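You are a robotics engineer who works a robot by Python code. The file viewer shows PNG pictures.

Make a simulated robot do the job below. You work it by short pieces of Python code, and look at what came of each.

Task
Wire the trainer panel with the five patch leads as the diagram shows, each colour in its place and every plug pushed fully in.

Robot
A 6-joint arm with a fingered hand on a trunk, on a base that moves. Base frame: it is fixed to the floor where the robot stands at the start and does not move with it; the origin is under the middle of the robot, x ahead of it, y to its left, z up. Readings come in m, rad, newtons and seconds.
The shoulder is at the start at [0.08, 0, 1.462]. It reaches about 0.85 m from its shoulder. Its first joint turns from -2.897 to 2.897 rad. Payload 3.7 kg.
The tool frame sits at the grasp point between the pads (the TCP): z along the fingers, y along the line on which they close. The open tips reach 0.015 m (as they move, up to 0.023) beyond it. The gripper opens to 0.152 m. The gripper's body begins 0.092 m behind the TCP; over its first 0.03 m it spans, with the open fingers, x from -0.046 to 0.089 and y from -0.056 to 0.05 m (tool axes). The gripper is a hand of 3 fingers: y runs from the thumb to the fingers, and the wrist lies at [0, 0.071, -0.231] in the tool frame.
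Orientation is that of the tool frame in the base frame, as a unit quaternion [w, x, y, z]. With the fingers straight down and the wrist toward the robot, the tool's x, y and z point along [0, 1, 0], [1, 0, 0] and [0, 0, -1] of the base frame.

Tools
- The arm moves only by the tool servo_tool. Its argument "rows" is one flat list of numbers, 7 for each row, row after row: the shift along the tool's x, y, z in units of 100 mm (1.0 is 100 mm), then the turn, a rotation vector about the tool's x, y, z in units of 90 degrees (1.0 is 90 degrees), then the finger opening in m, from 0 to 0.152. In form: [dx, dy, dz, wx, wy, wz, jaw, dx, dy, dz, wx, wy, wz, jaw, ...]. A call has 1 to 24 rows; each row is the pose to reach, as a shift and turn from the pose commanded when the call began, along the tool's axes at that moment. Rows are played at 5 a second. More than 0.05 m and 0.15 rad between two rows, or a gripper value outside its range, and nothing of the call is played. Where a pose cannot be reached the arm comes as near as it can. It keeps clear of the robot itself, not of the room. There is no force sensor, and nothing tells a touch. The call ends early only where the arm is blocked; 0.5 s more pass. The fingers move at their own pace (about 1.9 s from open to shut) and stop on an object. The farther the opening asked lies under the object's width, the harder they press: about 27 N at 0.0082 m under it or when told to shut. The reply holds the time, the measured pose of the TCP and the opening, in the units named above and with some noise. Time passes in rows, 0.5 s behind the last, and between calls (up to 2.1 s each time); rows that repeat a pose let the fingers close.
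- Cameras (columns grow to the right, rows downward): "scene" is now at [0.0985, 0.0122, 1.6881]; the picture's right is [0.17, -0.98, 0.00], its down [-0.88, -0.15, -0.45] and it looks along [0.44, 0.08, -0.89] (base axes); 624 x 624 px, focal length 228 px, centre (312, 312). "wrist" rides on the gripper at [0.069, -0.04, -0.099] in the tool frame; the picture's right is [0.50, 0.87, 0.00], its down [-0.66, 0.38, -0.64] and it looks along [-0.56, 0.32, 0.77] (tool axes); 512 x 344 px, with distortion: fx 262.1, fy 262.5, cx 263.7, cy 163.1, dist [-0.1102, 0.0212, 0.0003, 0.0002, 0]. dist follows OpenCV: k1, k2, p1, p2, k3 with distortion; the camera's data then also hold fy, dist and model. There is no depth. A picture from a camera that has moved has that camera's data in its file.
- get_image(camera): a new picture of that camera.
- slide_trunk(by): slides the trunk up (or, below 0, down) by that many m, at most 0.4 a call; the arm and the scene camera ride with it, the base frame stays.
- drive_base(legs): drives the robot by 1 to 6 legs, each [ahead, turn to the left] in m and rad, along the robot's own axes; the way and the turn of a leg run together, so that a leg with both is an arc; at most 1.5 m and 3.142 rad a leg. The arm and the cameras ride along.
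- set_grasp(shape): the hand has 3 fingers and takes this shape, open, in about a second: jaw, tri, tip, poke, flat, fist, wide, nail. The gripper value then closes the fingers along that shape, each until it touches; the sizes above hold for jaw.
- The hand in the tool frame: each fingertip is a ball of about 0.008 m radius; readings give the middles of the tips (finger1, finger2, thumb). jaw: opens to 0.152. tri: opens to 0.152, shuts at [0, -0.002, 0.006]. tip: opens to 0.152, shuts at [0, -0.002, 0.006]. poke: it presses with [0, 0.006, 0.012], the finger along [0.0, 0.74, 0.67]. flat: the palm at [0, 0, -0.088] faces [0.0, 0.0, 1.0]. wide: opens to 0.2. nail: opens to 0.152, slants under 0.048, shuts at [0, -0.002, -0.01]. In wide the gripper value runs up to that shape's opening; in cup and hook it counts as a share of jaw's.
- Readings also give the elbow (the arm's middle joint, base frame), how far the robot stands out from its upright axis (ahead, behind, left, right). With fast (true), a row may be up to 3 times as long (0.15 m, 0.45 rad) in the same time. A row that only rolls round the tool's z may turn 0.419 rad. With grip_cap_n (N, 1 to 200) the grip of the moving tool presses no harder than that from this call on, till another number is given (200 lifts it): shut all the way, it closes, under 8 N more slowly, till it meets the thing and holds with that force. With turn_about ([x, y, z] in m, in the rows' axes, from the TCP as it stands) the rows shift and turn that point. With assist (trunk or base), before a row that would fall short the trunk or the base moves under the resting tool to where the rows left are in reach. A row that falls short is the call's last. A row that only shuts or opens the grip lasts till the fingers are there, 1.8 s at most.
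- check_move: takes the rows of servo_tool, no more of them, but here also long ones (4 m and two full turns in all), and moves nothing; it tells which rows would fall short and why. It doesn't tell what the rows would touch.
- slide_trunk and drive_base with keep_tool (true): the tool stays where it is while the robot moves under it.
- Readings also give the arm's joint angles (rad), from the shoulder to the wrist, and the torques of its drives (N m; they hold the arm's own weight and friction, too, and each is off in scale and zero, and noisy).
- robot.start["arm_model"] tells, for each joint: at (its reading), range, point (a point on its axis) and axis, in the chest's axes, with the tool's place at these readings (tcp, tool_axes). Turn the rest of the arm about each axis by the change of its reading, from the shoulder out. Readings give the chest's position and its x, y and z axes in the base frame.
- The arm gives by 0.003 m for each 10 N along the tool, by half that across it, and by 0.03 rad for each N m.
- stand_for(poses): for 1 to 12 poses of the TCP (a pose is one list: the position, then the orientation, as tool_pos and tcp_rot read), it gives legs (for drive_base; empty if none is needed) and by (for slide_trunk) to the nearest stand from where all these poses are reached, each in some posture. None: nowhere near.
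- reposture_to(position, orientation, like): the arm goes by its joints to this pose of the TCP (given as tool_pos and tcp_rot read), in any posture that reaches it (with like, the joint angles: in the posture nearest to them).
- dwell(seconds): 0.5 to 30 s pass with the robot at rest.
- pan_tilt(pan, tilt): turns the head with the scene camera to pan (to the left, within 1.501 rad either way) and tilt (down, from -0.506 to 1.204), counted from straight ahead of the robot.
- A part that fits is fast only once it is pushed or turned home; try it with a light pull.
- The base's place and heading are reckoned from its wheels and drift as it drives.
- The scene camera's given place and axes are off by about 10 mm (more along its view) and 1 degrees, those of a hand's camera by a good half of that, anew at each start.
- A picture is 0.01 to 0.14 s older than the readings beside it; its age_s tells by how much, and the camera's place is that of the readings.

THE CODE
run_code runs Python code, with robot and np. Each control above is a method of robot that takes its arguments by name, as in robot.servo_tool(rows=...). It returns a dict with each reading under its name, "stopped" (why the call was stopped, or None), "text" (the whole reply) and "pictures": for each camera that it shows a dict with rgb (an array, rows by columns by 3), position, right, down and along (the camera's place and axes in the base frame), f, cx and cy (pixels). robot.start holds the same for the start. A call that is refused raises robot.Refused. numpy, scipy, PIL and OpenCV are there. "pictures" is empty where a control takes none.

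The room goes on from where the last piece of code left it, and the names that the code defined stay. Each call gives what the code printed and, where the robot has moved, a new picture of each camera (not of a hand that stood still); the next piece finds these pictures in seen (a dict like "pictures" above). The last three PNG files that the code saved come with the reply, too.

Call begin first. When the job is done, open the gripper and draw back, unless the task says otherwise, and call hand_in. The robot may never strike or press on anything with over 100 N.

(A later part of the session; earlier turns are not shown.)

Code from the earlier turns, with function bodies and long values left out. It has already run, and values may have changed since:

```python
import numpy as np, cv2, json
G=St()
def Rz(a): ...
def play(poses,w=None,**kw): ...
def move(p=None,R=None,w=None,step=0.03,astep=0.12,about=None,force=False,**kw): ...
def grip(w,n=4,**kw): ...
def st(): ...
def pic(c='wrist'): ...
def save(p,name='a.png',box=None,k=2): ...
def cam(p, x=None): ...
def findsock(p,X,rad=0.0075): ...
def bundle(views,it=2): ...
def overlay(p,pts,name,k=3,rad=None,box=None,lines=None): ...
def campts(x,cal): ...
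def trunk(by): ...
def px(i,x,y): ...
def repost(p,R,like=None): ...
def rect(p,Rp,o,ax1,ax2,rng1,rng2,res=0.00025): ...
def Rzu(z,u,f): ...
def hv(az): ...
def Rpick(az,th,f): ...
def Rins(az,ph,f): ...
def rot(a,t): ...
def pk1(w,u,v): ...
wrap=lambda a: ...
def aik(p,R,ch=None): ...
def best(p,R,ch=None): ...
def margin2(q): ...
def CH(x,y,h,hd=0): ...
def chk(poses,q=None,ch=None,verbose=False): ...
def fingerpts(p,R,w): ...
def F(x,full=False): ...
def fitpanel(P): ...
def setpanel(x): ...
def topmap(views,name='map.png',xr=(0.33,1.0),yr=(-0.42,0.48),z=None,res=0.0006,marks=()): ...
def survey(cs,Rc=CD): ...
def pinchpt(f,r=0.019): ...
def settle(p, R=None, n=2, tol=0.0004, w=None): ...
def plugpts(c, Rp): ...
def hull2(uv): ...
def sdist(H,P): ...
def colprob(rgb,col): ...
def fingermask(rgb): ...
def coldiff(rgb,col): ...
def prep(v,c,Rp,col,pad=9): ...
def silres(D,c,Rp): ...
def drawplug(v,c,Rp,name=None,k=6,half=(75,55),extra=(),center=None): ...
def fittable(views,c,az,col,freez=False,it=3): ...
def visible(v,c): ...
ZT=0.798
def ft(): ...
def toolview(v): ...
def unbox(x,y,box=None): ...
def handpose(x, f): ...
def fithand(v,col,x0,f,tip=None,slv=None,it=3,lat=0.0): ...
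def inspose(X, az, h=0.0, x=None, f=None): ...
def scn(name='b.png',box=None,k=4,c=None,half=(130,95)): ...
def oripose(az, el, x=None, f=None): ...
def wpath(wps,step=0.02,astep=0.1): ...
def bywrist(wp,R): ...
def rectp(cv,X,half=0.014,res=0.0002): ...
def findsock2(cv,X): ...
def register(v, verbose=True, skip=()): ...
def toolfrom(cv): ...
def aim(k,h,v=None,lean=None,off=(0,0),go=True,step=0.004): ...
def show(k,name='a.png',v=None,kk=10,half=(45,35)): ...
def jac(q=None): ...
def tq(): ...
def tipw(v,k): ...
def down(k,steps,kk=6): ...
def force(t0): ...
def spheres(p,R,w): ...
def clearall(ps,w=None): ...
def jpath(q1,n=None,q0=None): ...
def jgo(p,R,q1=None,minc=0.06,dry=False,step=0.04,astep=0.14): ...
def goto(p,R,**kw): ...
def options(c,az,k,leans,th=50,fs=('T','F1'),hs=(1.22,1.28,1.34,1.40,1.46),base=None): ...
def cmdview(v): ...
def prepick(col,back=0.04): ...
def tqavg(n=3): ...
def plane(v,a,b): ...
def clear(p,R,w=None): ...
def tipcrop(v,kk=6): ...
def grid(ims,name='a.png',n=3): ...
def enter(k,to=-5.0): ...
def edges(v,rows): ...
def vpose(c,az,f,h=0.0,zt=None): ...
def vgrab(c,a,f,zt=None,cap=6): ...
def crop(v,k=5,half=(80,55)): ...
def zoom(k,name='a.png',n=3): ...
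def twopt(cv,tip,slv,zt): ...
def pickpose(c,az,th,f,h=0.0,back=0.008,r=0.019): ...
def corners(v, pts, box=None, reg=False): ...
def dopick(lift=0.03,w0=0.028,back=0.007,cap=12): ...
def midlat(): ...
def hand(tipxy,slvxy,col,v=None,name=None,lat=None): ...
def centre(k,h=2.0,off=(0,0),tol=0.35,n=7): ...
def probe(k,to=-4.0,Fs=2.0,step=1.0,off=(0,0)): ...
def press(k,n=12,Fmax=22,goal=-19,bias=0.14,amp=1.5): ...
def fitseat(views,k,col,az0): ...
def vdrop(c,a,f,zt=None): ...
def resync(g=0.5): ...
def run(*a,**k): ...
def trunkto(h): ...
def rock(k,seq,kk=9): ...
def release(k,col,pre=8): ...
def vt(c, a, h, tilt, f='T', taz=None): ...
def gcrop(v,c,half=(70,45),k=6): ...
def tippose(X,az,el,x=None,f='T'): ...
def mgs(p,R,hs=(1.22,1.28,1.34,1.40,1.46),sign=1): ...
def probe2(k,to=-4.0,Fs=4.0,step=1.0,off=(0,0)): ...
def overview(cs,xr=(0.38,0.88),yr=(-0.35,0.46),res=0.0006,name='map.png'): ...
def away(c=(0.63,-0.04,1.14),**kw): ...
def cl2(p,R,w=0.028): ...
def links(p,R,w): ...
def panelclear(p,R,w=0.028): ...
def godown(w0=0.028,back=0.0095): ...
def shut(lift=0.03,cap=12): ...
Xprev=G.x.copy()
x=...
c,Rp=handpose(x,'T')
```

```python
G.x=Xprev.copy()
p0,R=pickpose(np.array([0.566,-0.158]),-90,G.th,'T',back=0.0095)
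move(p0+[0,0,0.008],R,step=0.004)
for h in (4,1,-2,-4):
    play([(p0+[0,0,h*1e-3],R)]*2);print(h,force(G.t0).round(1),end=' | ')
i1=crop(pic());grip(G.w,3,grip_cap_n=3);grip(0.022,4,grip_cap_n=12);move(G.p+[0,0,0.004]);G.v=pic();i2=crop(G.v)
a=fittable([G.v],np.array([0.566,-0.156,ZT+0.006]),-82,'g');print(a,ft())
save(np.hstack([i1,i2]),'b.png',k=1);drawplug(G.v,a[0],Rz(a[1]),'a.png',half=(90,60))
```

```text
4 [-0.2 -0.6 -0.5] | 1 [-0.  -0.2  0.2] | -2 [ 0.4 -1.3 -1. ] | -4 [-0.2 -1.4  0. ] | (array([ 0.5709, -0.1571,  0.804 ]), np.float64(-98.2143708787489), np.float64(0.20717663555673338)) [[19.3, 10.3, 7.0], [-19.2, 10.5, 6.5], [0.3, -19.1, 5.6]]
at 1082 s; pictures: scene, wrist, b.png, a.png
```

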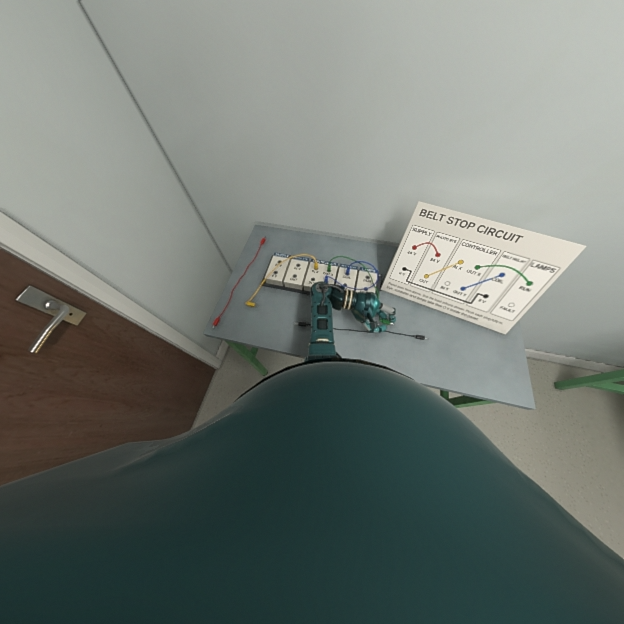

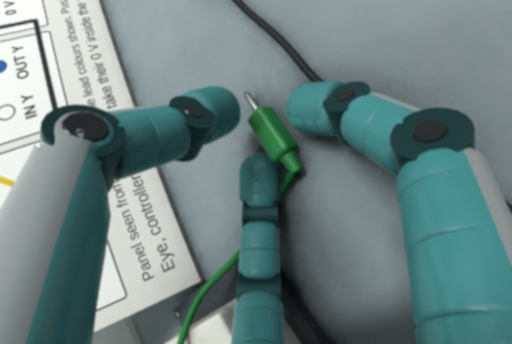

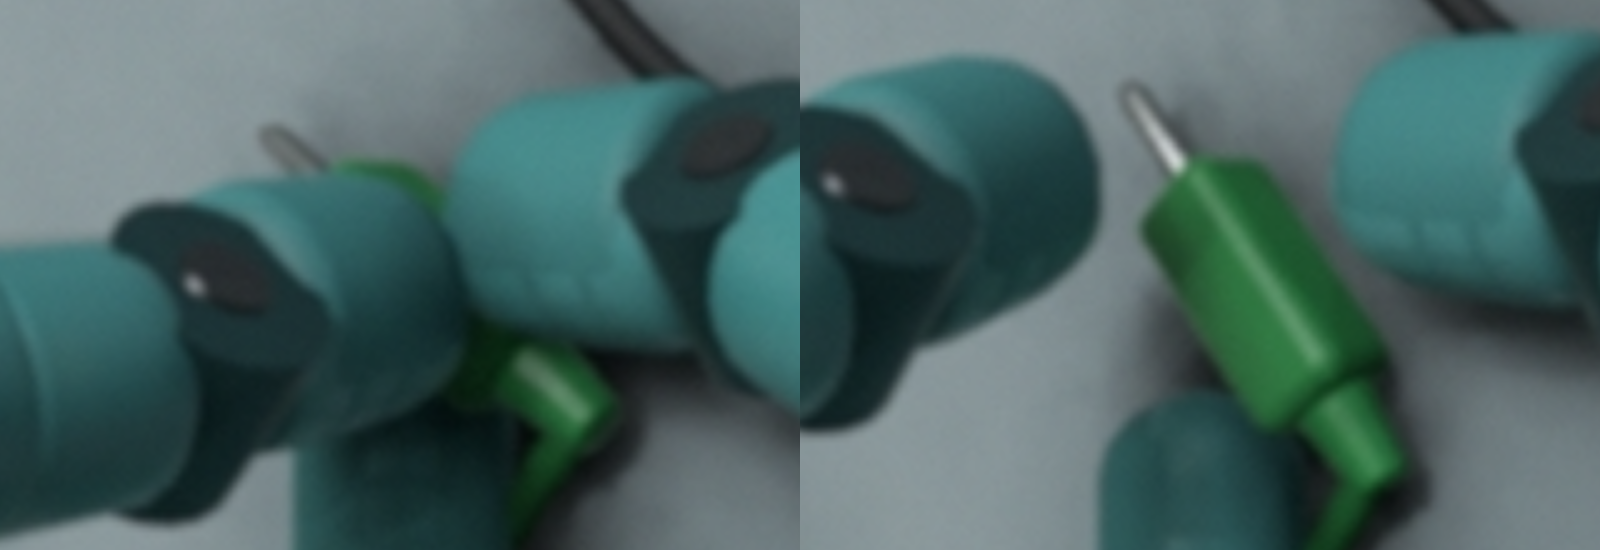

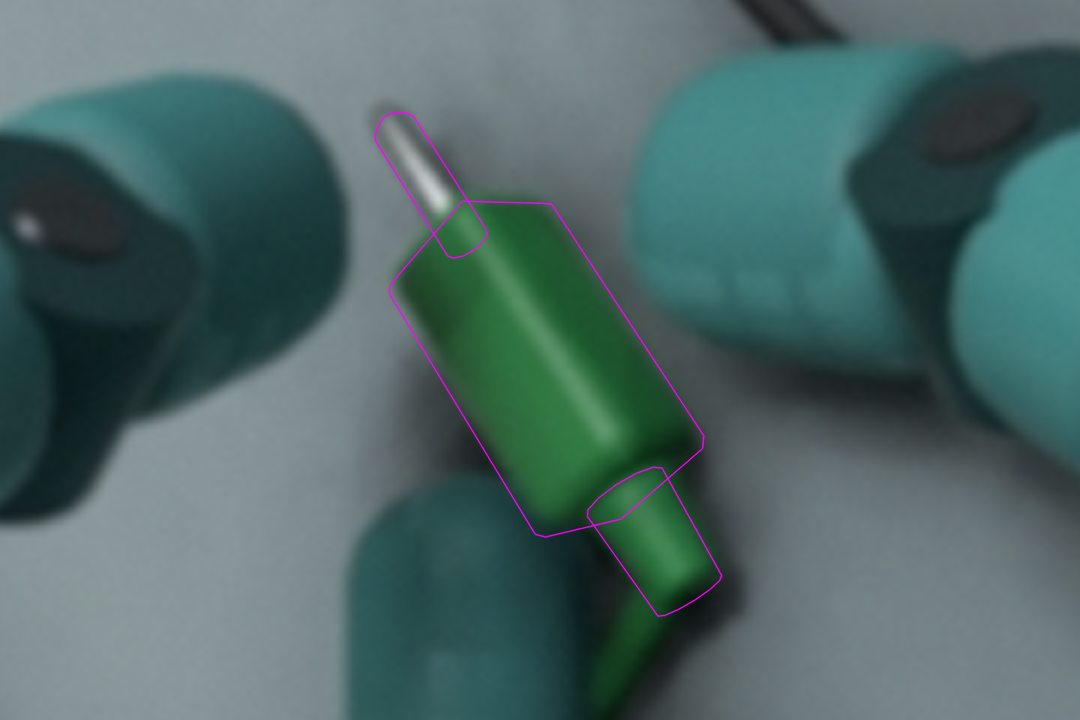

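```python
G.c=np.array([0.569,-0.156,ZT+0.006]);G.az=-93
p0,R=pickpose(G.c,G.az,G.th,'T',back=0.0095);print(panelclear(p0,R,0.022))
move(p0+[0,0,0.003],R,step=0.003);G.t0=tqavg(2);ims=[]
for h in [1,-1,-2,-3,-4,-5]:
    play([(p0+[0,0,h*1e-3],R)]*2);F=force(G.t0);print(h,F.round(1),end=' | ')
    if F[2]>3.5 and h<0: break
ims.append(crop(pic(),k=5,half=(50,45)))
for w,dz in [(0.018,1.0),(0.014,0.8),(0.006,0.7)]:
    play([(G.p-[0,0,dz*1e-3],G.R)]*2,w,grip_cap_n=12);ims.append(crop(pic(),k=5,half=(50,45)));grip(w,2);print(w,force(G.t0).round(1),G.r['width'],ft())
ims.append(crop(pic(),k=5,half=(50,45)))
move(G.p+[0,0,0.010],step=0.003);move(G.p+[0,0,0.015],step=0.006);print(G.r['width'],ft())
G.v=pic();ims.append(crop(G.v,k=5,half=(50,45)));grid(ims);save(crop(G.v,k=8,half=(70,55)),'b.png',k=1)
```

```text
0.0019
1 [-0.2  0.2  0.3] | -1 [0.2 1.5 0.9] | -2 [0.1 1.3 2.2] | -3 [-0.4  1.3  3. ] | -4 [ 0.3 -0.2  4.1] | 0.018 [-0.1  1.5  6.1] 0.0171 [[14.1, 7.9, 6.8], [-14.6, 8.4, 5.7], [-0.2, -17.1, 6.2]]
0.014 [0.3 2.2 6.8] 0.0137 [[13.4, 7.0, 5.8], [-12.9, 7.5, 5.8], [0.9, -15.5, 6.4]]
0.006 [1.  2.7 5.5] 0.0109 [[10.9, 6.7, 6.2], [-11.9, 6.8, 4.7], [0.1, -3.4, 0.4]]
0.0104 [[10.9, 6.7, 6.2], [-11.7, 6.8, 6.2], [0.1, -3.4, 0.4]]
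at 1094 s; pictures: scene, wrist, a.png, b.png
```

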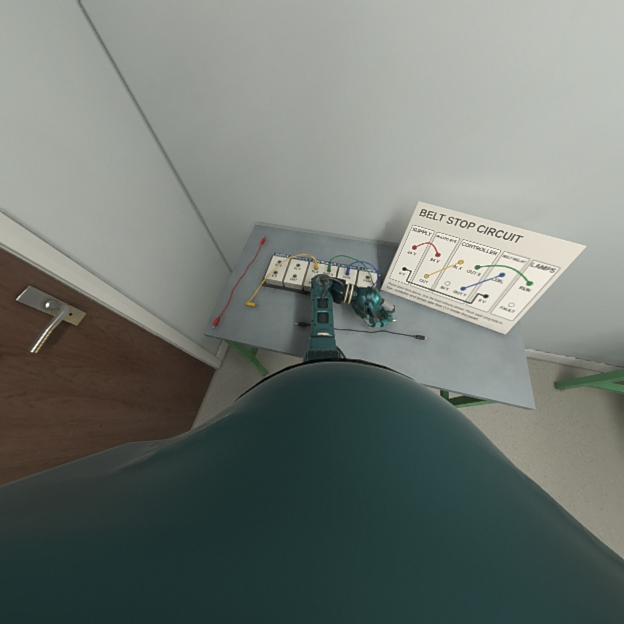

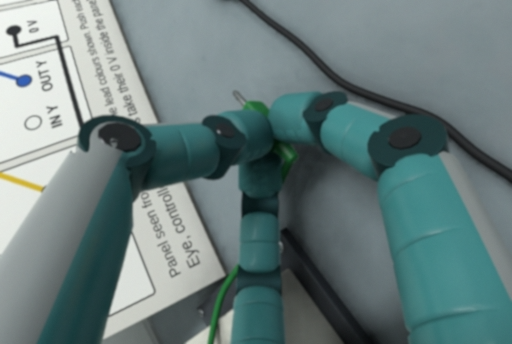

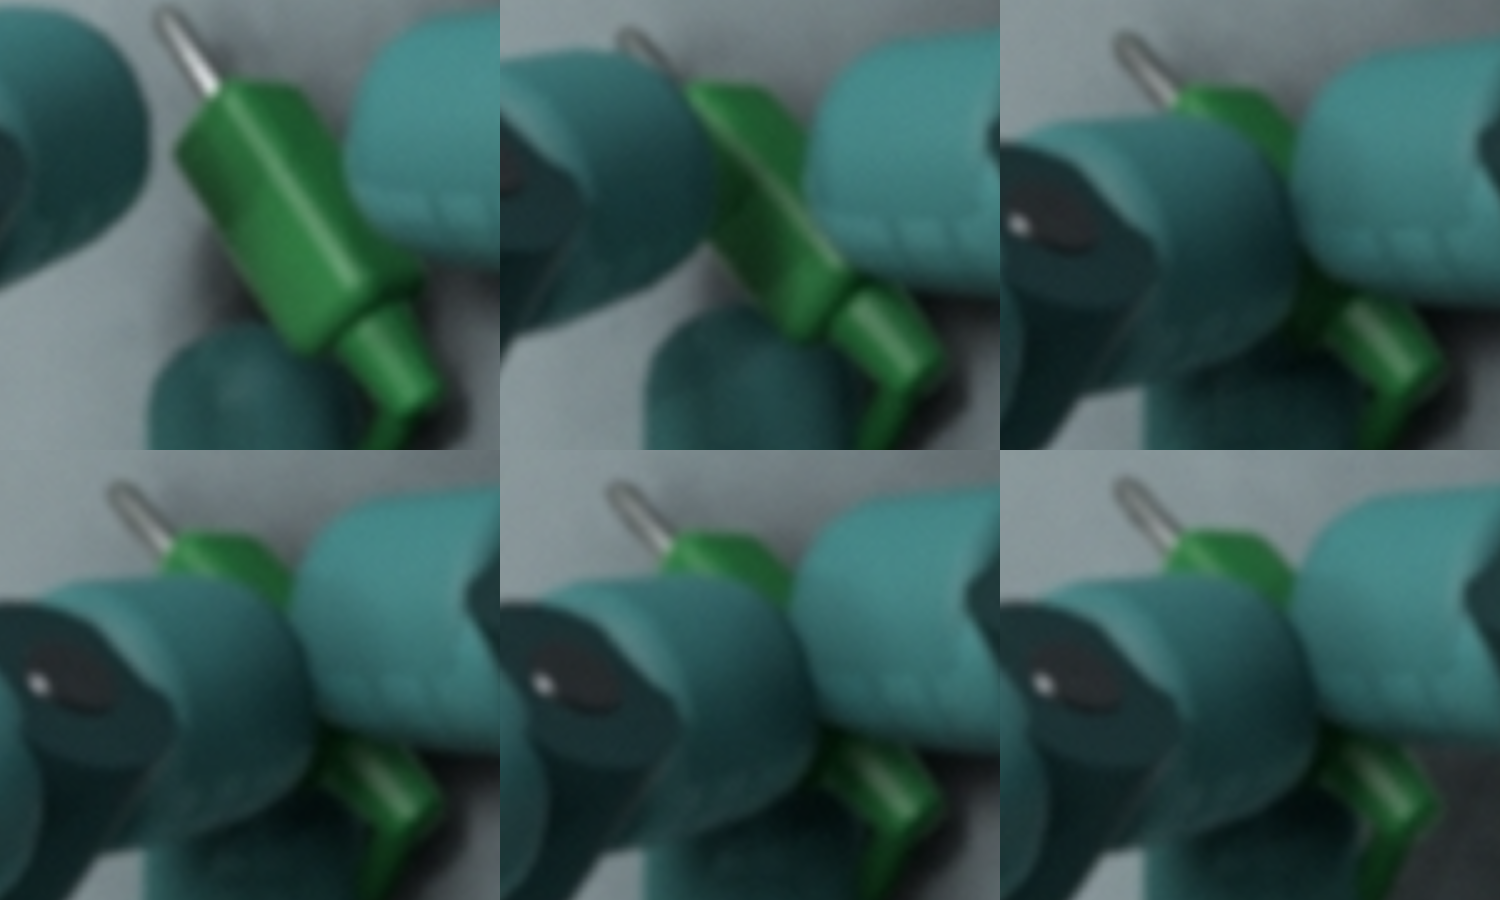

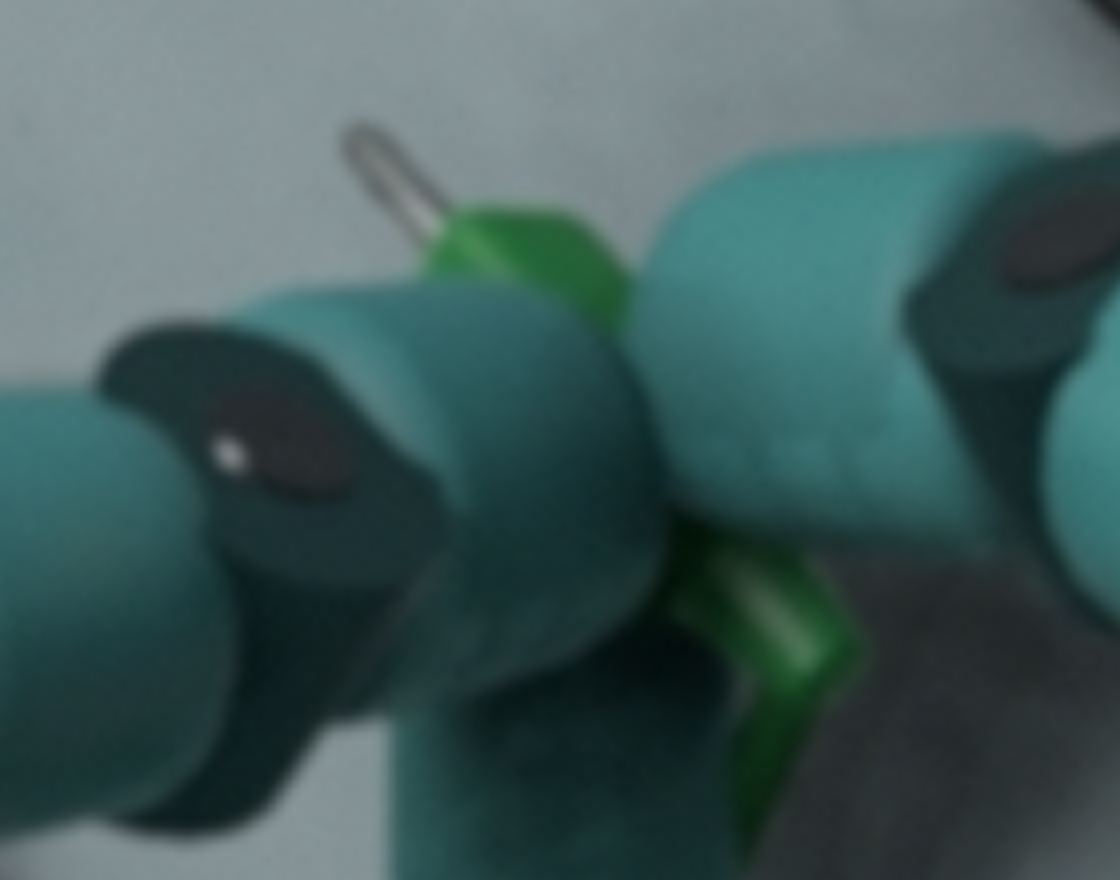

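```python
hand((368,148),(828,668),'g',name='a.png')
G.lean=190;k='RUN'
run([tippose((0.575,-0.175,0.87),-92,0),tippose((0.585,-0.165,0.895),-92,12)],step=0.01,minc=0.005)
trunkto(1.455)
w=[tippose((0.59,-0.15,0.89),-97,30),tippose((0.60,-0.135,0.89),-112,55),tippose((0.62,-0.115,0.895),-138,75),tippose((0.65,-0.10,0.90),-162,90)]
run(w,step=0.012,astep=0.08,minc=0.01)
print(G.r['width'],ft());G.v=pic();save(G.v['rgb'],'b.png',k=2)
```

```text
in hand [ 0.6 -2.  17.7 41.3  1.8  0.3] [235.5625  93.0625] [293.0625 158.0625] lat 0.28
n 9 margin 0.16 jump 0.07 [-0.15  0.4   0.    1.49 -1.41 -1.85 -1.85] {'table': 0.029, 'panel': 0.01, 'card': 0.087, 'wall': 0.288, 'left': 0.465}
trunk 1.4546 margin 0.16 [ 0.4 -0.7 -0.4]
n 27 margin 0.11 jump 0.07 [ 0.37  0.28  0.    1.51  0.04 -1.79 -0.68] {'table': 0.098, 'panel': 0.066, 'card': 0.1, 'wall': 0.26, 'left': 0.493}
0.0103 [[10.9, 6.7, 6.2], [-11.0, 7.2, 6.1], [0.1, -3.4, 0.4]]
at 1105 s; pictures: scene, wrist, a.png, b.png
```

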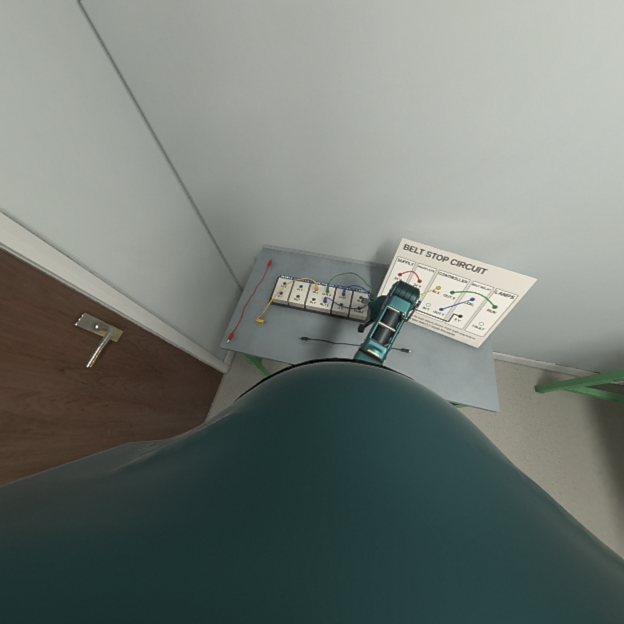

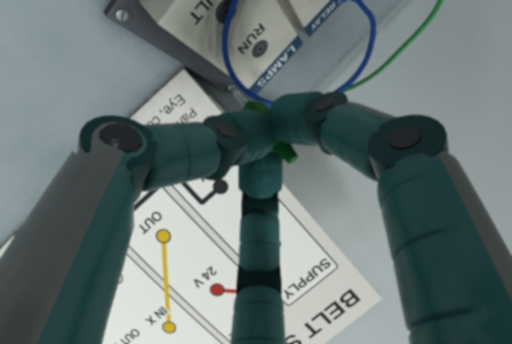

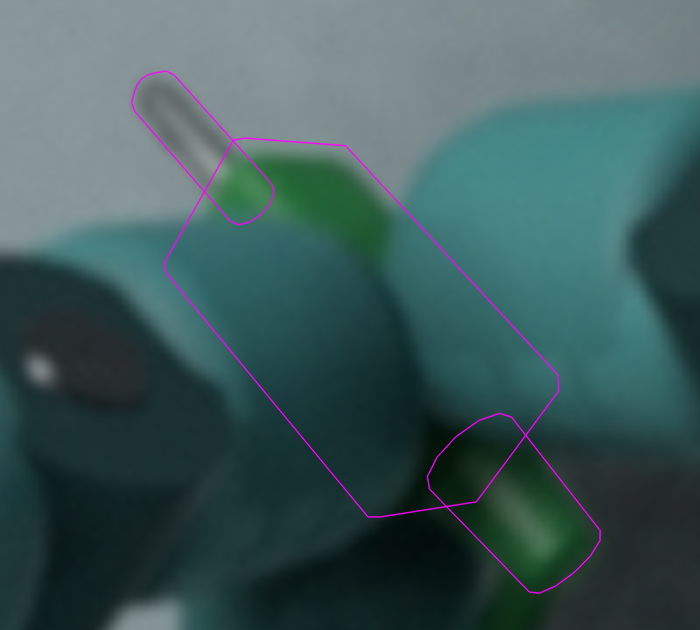

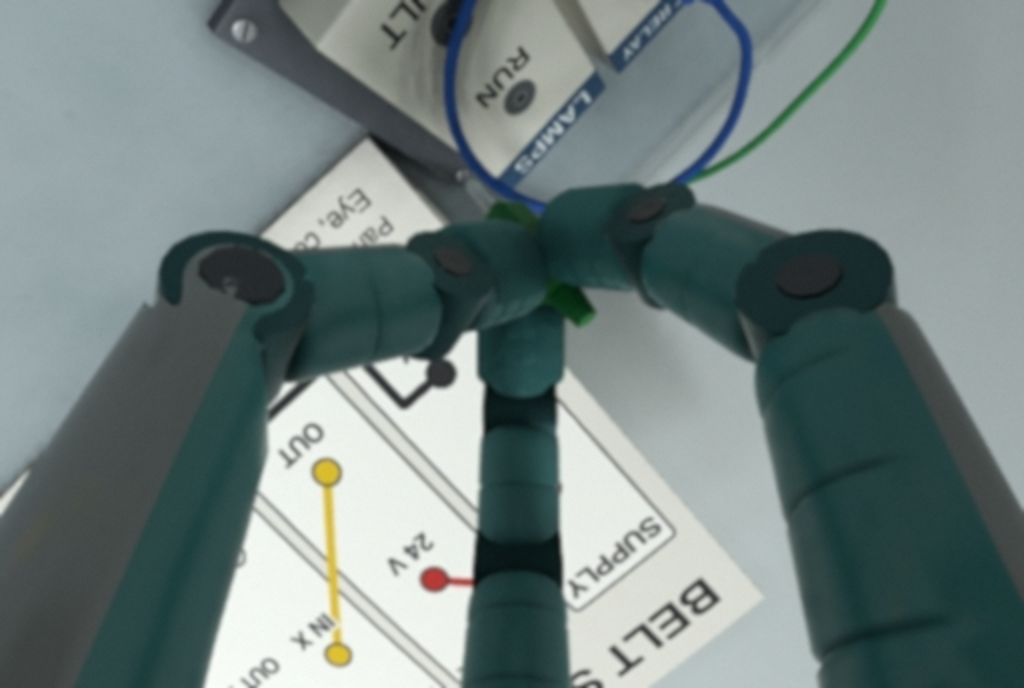

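```python
G.lean=185
w=[tippose((0.675,-0.09,0.915),190,90),tippose((0.708,-0.075,0.91),G.lean,90),tippose((0.714,-0.075,0.868),G.lean,90)]
run(w,step=0.008,astep=0.08,minc=0.01)
print(G.r['width'],ft());G.v=pic();save(crop(G.v,k=8,half=(70,55)),'b.png',k=1)
```

```text
n 15 margin 0.19 jump 0.06 [ 0.21  0.41  0.    1.18  0.04 -1.58 -0.3 ] {'table': 0.084, 'panel': 0.039, 'card': 0.056, 'wall': 0.217, 'left': 0.588}
0.0103 [[10.9, 6.7, 6.2], [-11.0, 7.2, 6.1], [0.1, -3.4, 0.4]]
at 1109 s; pictures: scene, wrist, b.png
```

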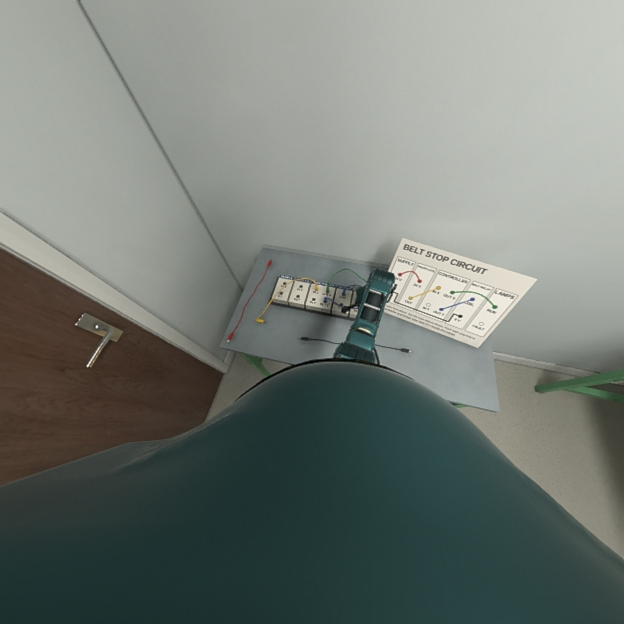

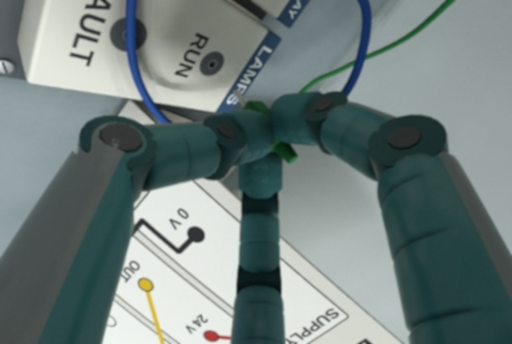

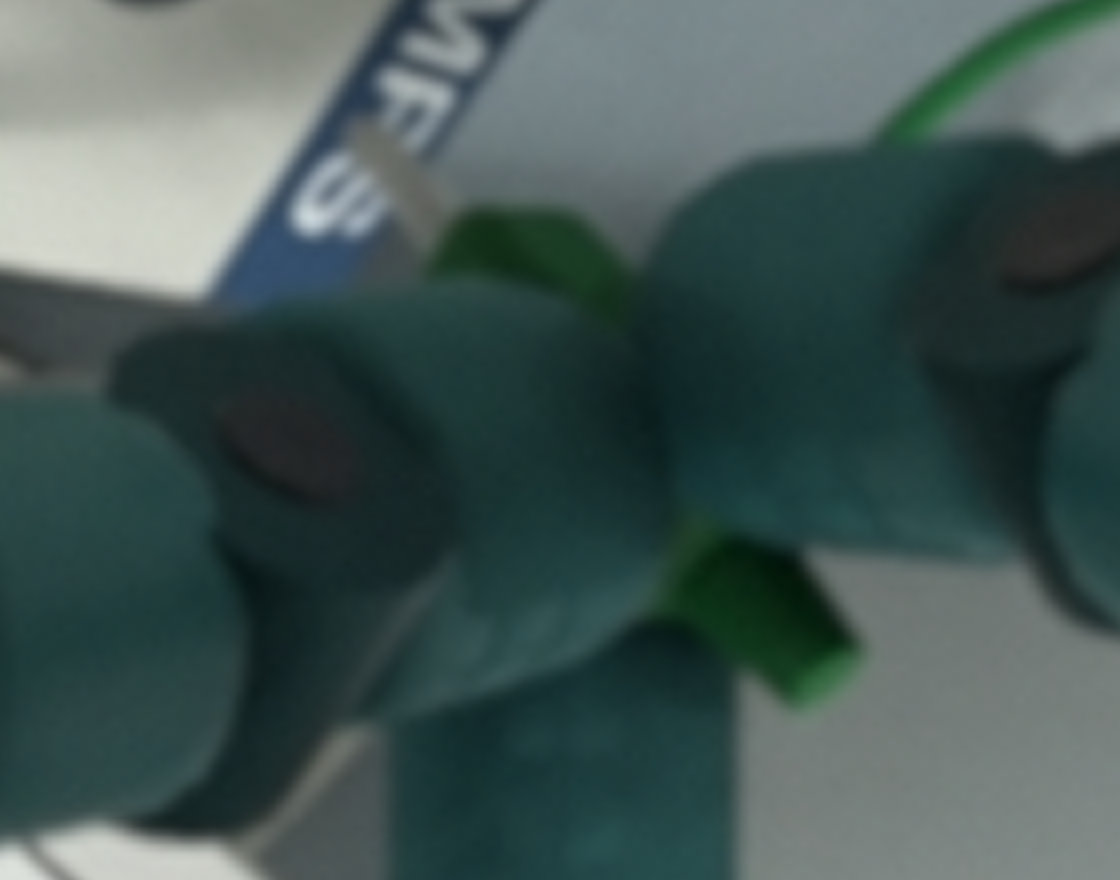

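```python
hand((374,148),(828,676),'k')
aim(k,0.016);aim(k,0.011);G.v=pic();save(crop(G.v,k=8,half=(70,55)),'b.png',k=1)
```

```text
in hand [ 0.3 -2.  17.1 40.5  1.6  0. ] [236.3125  93.0625] [293.0625 159.0625] lat 0.03
reg [('RUN', 72, 7.8)] [-0.68 -0.43 -0.14 -0.12  0.52 -0.32] res 0.0
tip now [-2.15  0.41 27.08] axis [ 0.012  0.006 -1.   ]
reg [('RUN', 72, 7.8)] [-0.82  0.28 -0.3   0.31  0.74 -0.04] res 0.0
tip now [-0.36 -0.07 16.57] axis [-0.002  0.005 -1.   ]
at 1111 s; pictures: scene, wrist, b.png
```

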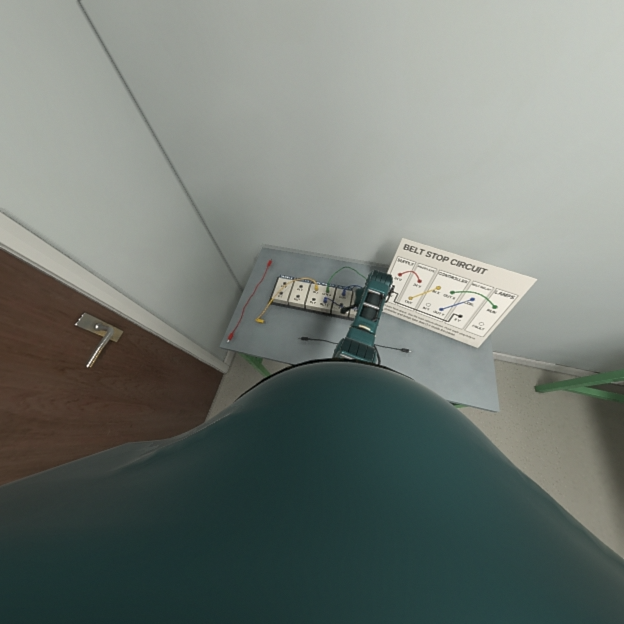

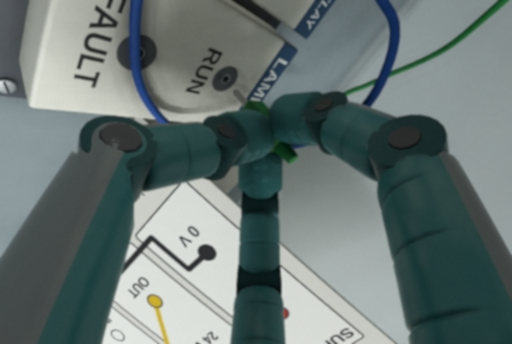

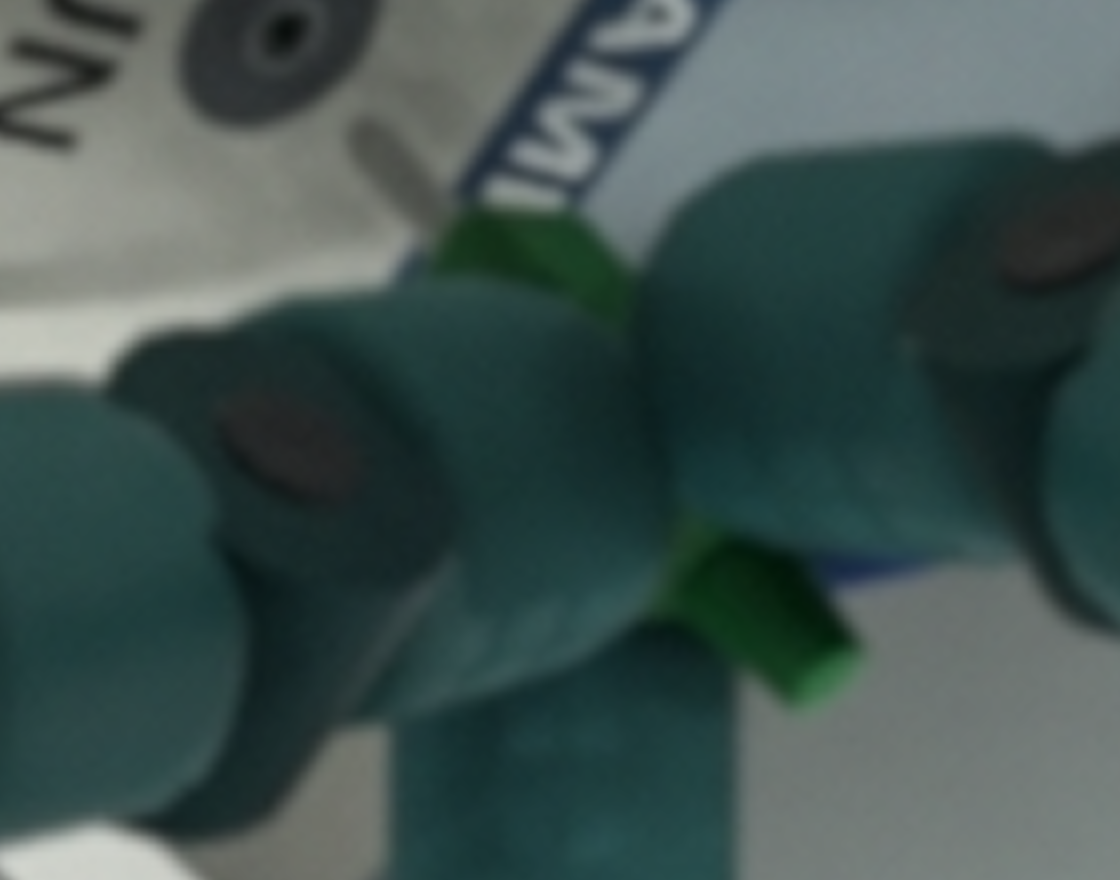

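```python
hand((374,143),(828,676),'k')
aim(k,0.007);aim(k,0.004);centre(k,n=4);G.t0=tqavg(2);probe2(k);zoom(k,'b.png',2)
```

```text
in hand [ 0.2 -2.  17.2 40.8  1.1 -0. ] [236.3125  92.4375] [293.0625 159.0625] lat 0.03
reg [('RUN', 72, 7.8)] [ 0.52  0.47  0.1   0.14 -0.35  0.31] res 0.0
tip now [-0.68  0.17 10.73] axis [-0.01   0.011 -1.   ]
reg [('RUN', 70, 7.7), ('FAULT', 37, 7.8)] [ 0.84  0.85  1.01 -0.18 -1.75  0.91] res 0.3
tip now [ 0.23 -0.5   6.75] axis [ 0.005 -0.001 -1.   ]
c [1.1 0.7 3.9] c [-0.5  0.5  2.9] c [-0.5 -0.5  1.7] c [-0.4 -0.5  2. ] 
[-0.2  0.1  2.1] [ 0.7  0.1 -1. ]
[-0.1  0.1  2. ] [ 0.5  0.3 -1. ]
[ 0.3 -0.1  0.7] [ 0.7  0.1 -1.2]
[ 0.3 -0.1 -0.3] [ 1.3  0.  -2.2]
[ 0.  -0.  -2.2] [-0.1  0.4 -0.4]
[ 0.2  0.  -2.8] [ 0.8 -0.2 -0.1]
[ 0.1 -0.  -3.3] [-0.9  0.   3.2]
[-0.1 -0.  -3.6] [-0.8  0.1  3. ]
[-0.1 -0.1 -4.5] [-0.3  0.3  3.3]
camera dir [-0.73  0.35  0.59] plan: up=+x, left=+y, 30px/mm
at 1120 s; pictures: scene, wrist, a.png, b.png
```

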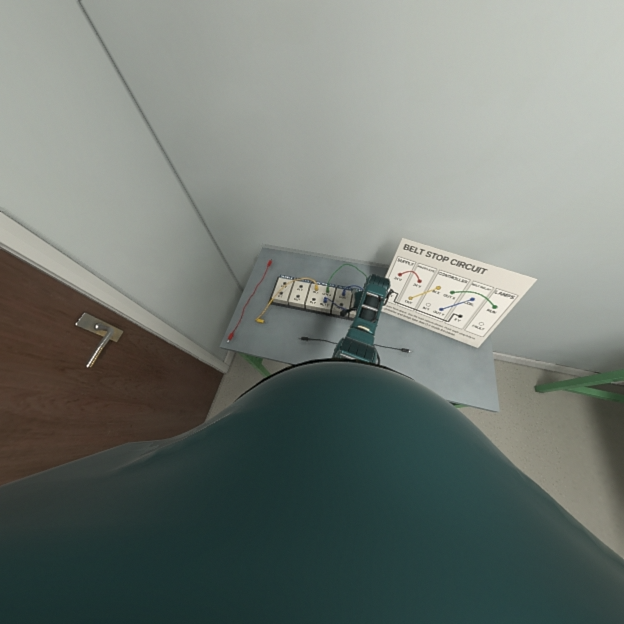

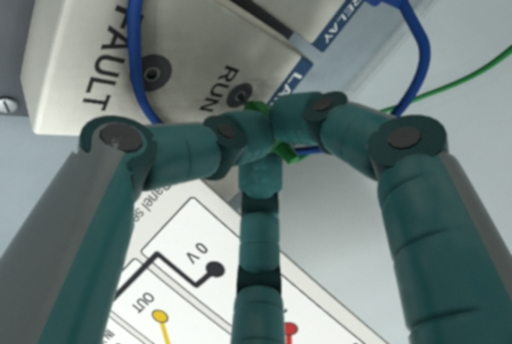

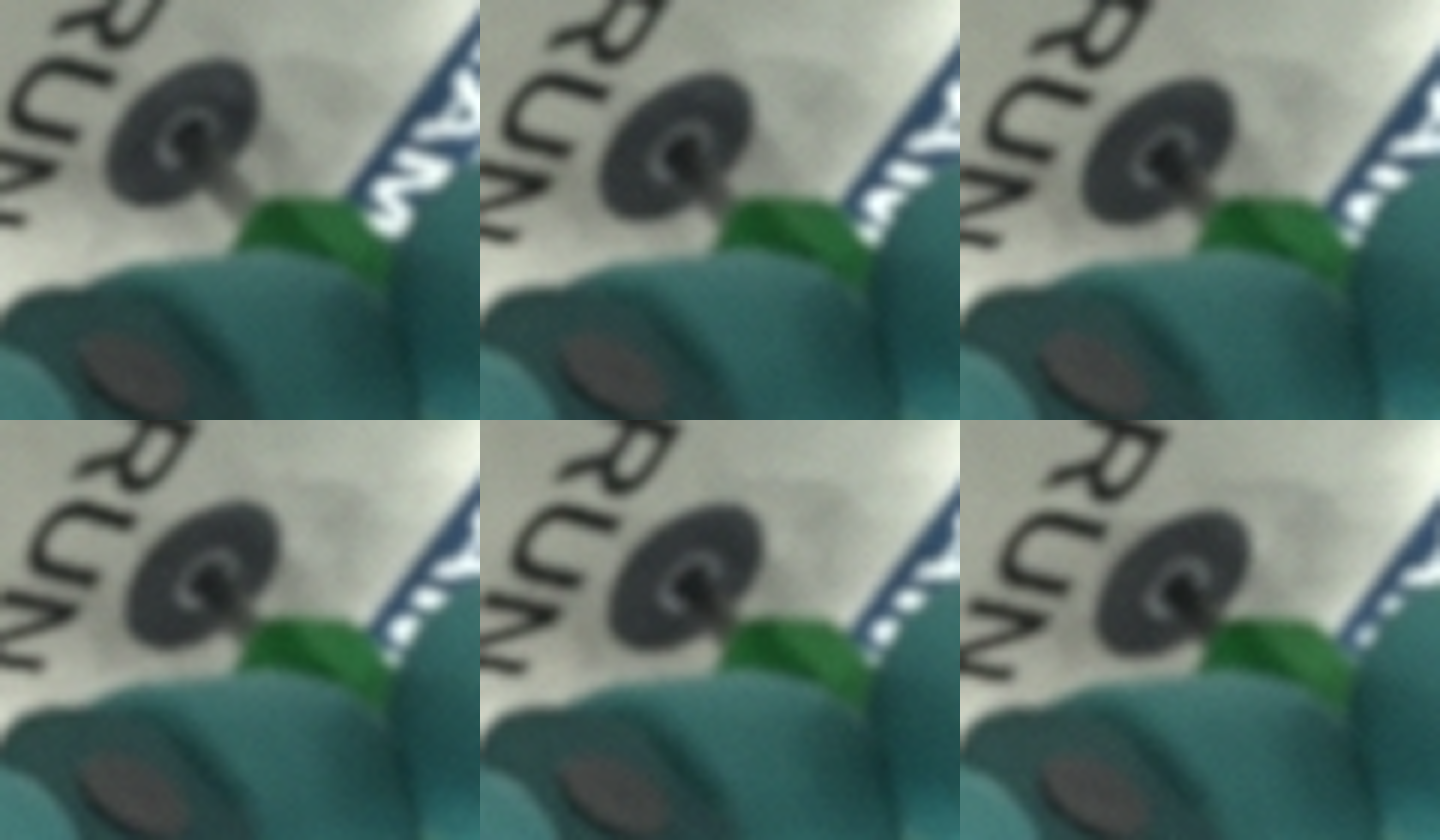

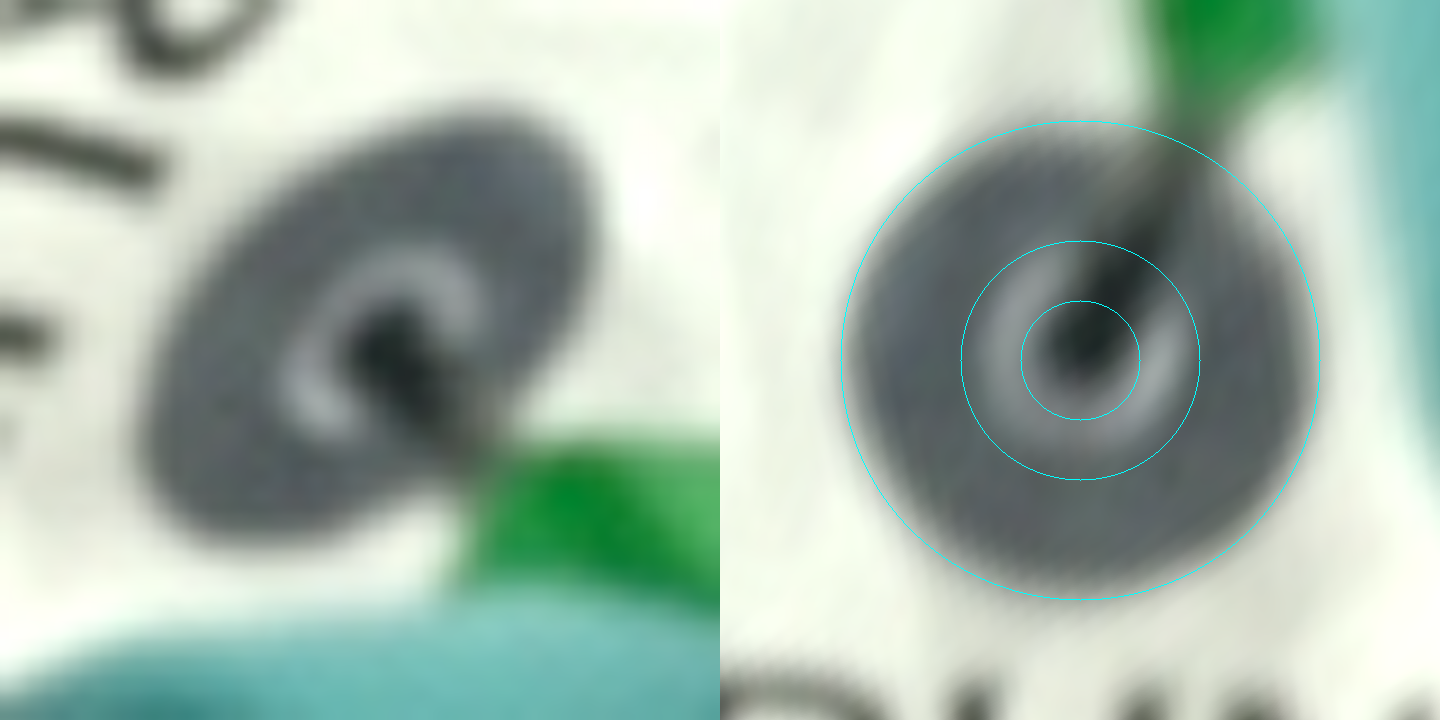

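```python
press(k,4,Fmax=14);grip(G.w,2,grip_cap_n=19);press(k,14,Fmax=22,goal=-15.3)
```

```text
0 [-0.1 -0.1 -4.6] [-0.3  0.3  3.3] 0.0103
1 [ 0.1  0.3 -5.5] [-0.6 -0.   5.4] 0.0103
2 [-0.2  0.1 -8. ] [ 1.2 -0.   2.8] 0.0103
3 [ 0.8 -0.2 -9.1] [-0.8  0.   7.4] 0.0103
[[10.9, 6.7, 6.2], [-11.0, 7.2, 6.1], [0.3, -1.4, -0.2]]
0 [ 1.   0.2 -9.5] [-0.7 -0.5  8.5] 0.0095
1 [  1.5  -0.2 -10.7] [-1.  -0.1 11.1] 0.0086
2 [  2.1  -0.4 -11. ] [-2.2 -0.  13.7] 0.0085
3 [  1.3   0.4 -14.6] [-2.4 -1.2 11. ] 0.0076
4 [  1.1  -0.4 -15.7] [-1.2 -0.1 12.6] 0.0082
[[12.2, 7.1, 5.7], [-12.2, 7.2, 5.5], [0.4, -5.2, 1.8]]
at 1126 s; pictures: scene, wrist, a.png
```

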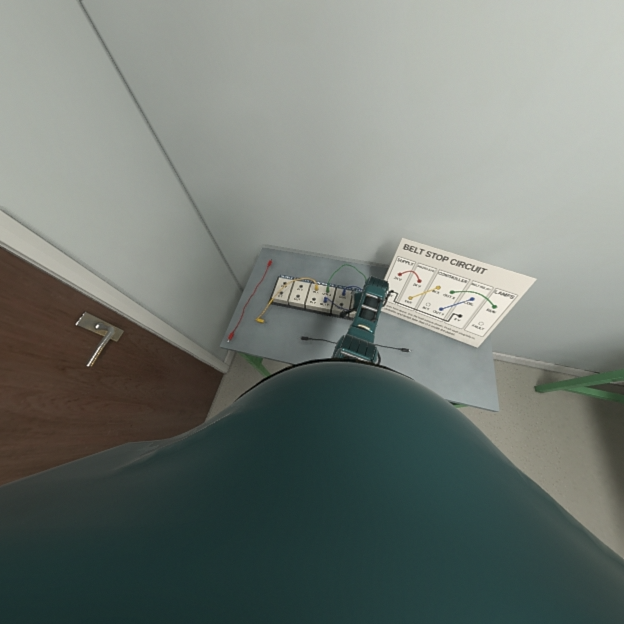

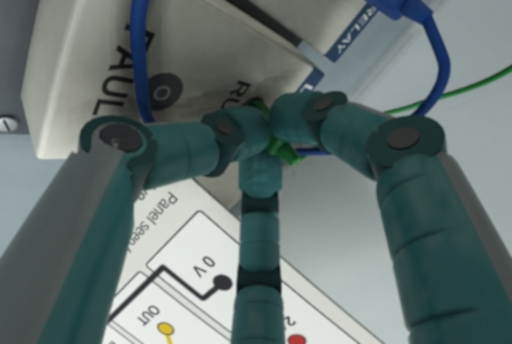

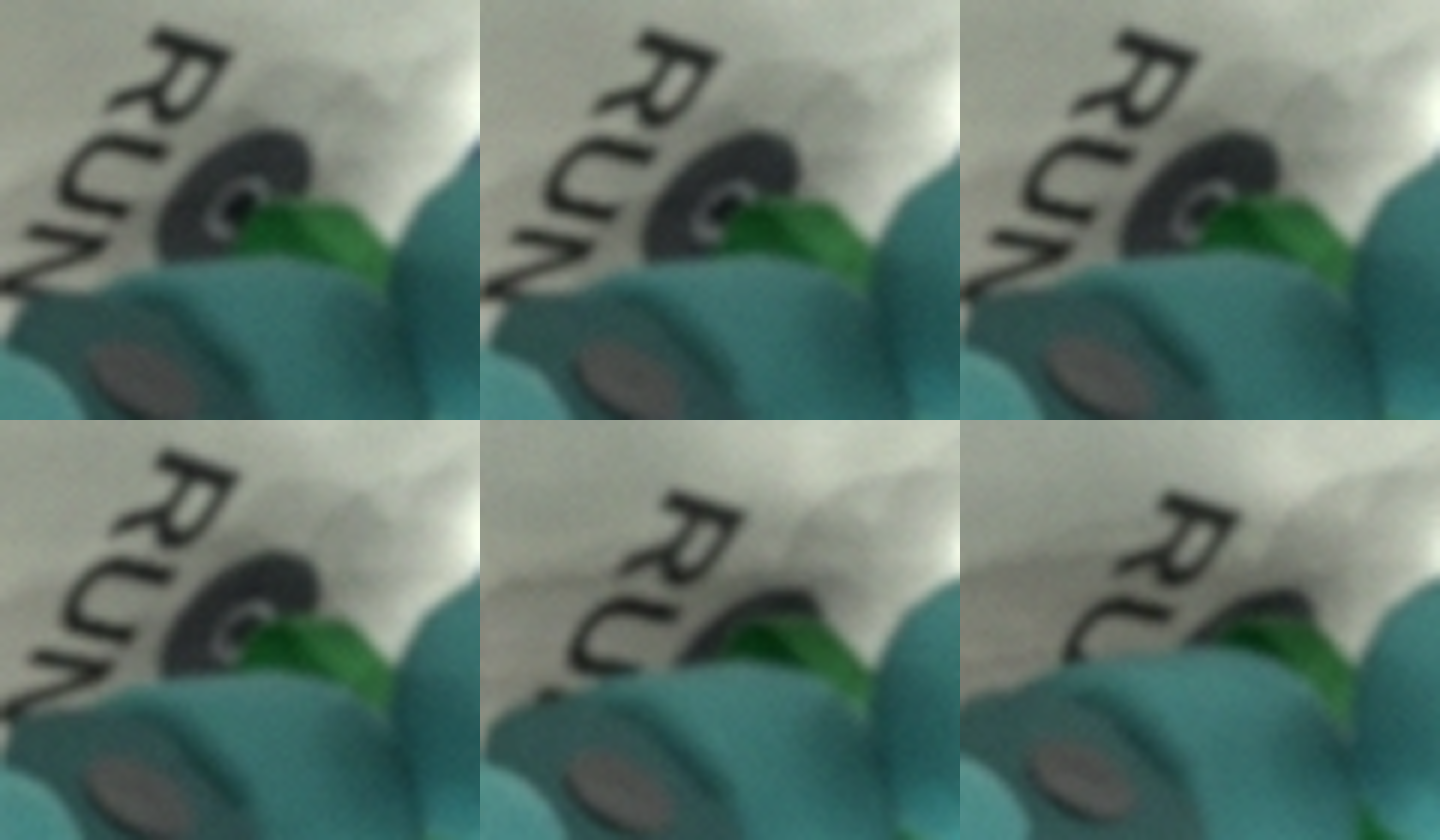

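```python
grip(0.002,3,grip_cap_n=19);print(G.r['width'],ft(),force(G.t0).round(1))
rock(k,[(0,0,-1.5),(0,0,-3),(1,0,-3.5),(0,1,-4),(-1,0,-4),(0,-1,-4),(0,0,-3)]);print(ft())
```

```text
0.0083 [[11.5, 6.3, 6.8], [-11.6, 6.6, 6.3], [0.1, -0.6, 0.3]] [-2.5 -0.7 12.2]
(0, 0, -1.5) [  0.7   0.  -16.1] [-4.3 -1.3 14.7]
(0, 0, -3) [  1.1  -0.4 -16.8] [-5.5 -1.  19.1]
(1, 0, -3.5) [  1.1  -0.3 -16.8] [-5.8 -0.9 19.9]
(0, 1, -4) [  1.7  -0.8 -17.7] [-5.7 -2.  20.8]
(-1, 0, -4) [  1.7  -0.8 -17.7] [-5.4 -1.1 22.4]
(0, -1, -4) [  1.2  -0.5 -17.2] [-5.8  0.6 22.9]
(0, 0, -3) [  0.7  -0.1 -16.5] [-6.  -0.4 20.7]
[[11.5, 6.3, 6.8], [-11.6, 6.6, 6.3], [0.4, 0.4, -0.5]]
at 1131 s; pictures: scene, wrist, a.png
```

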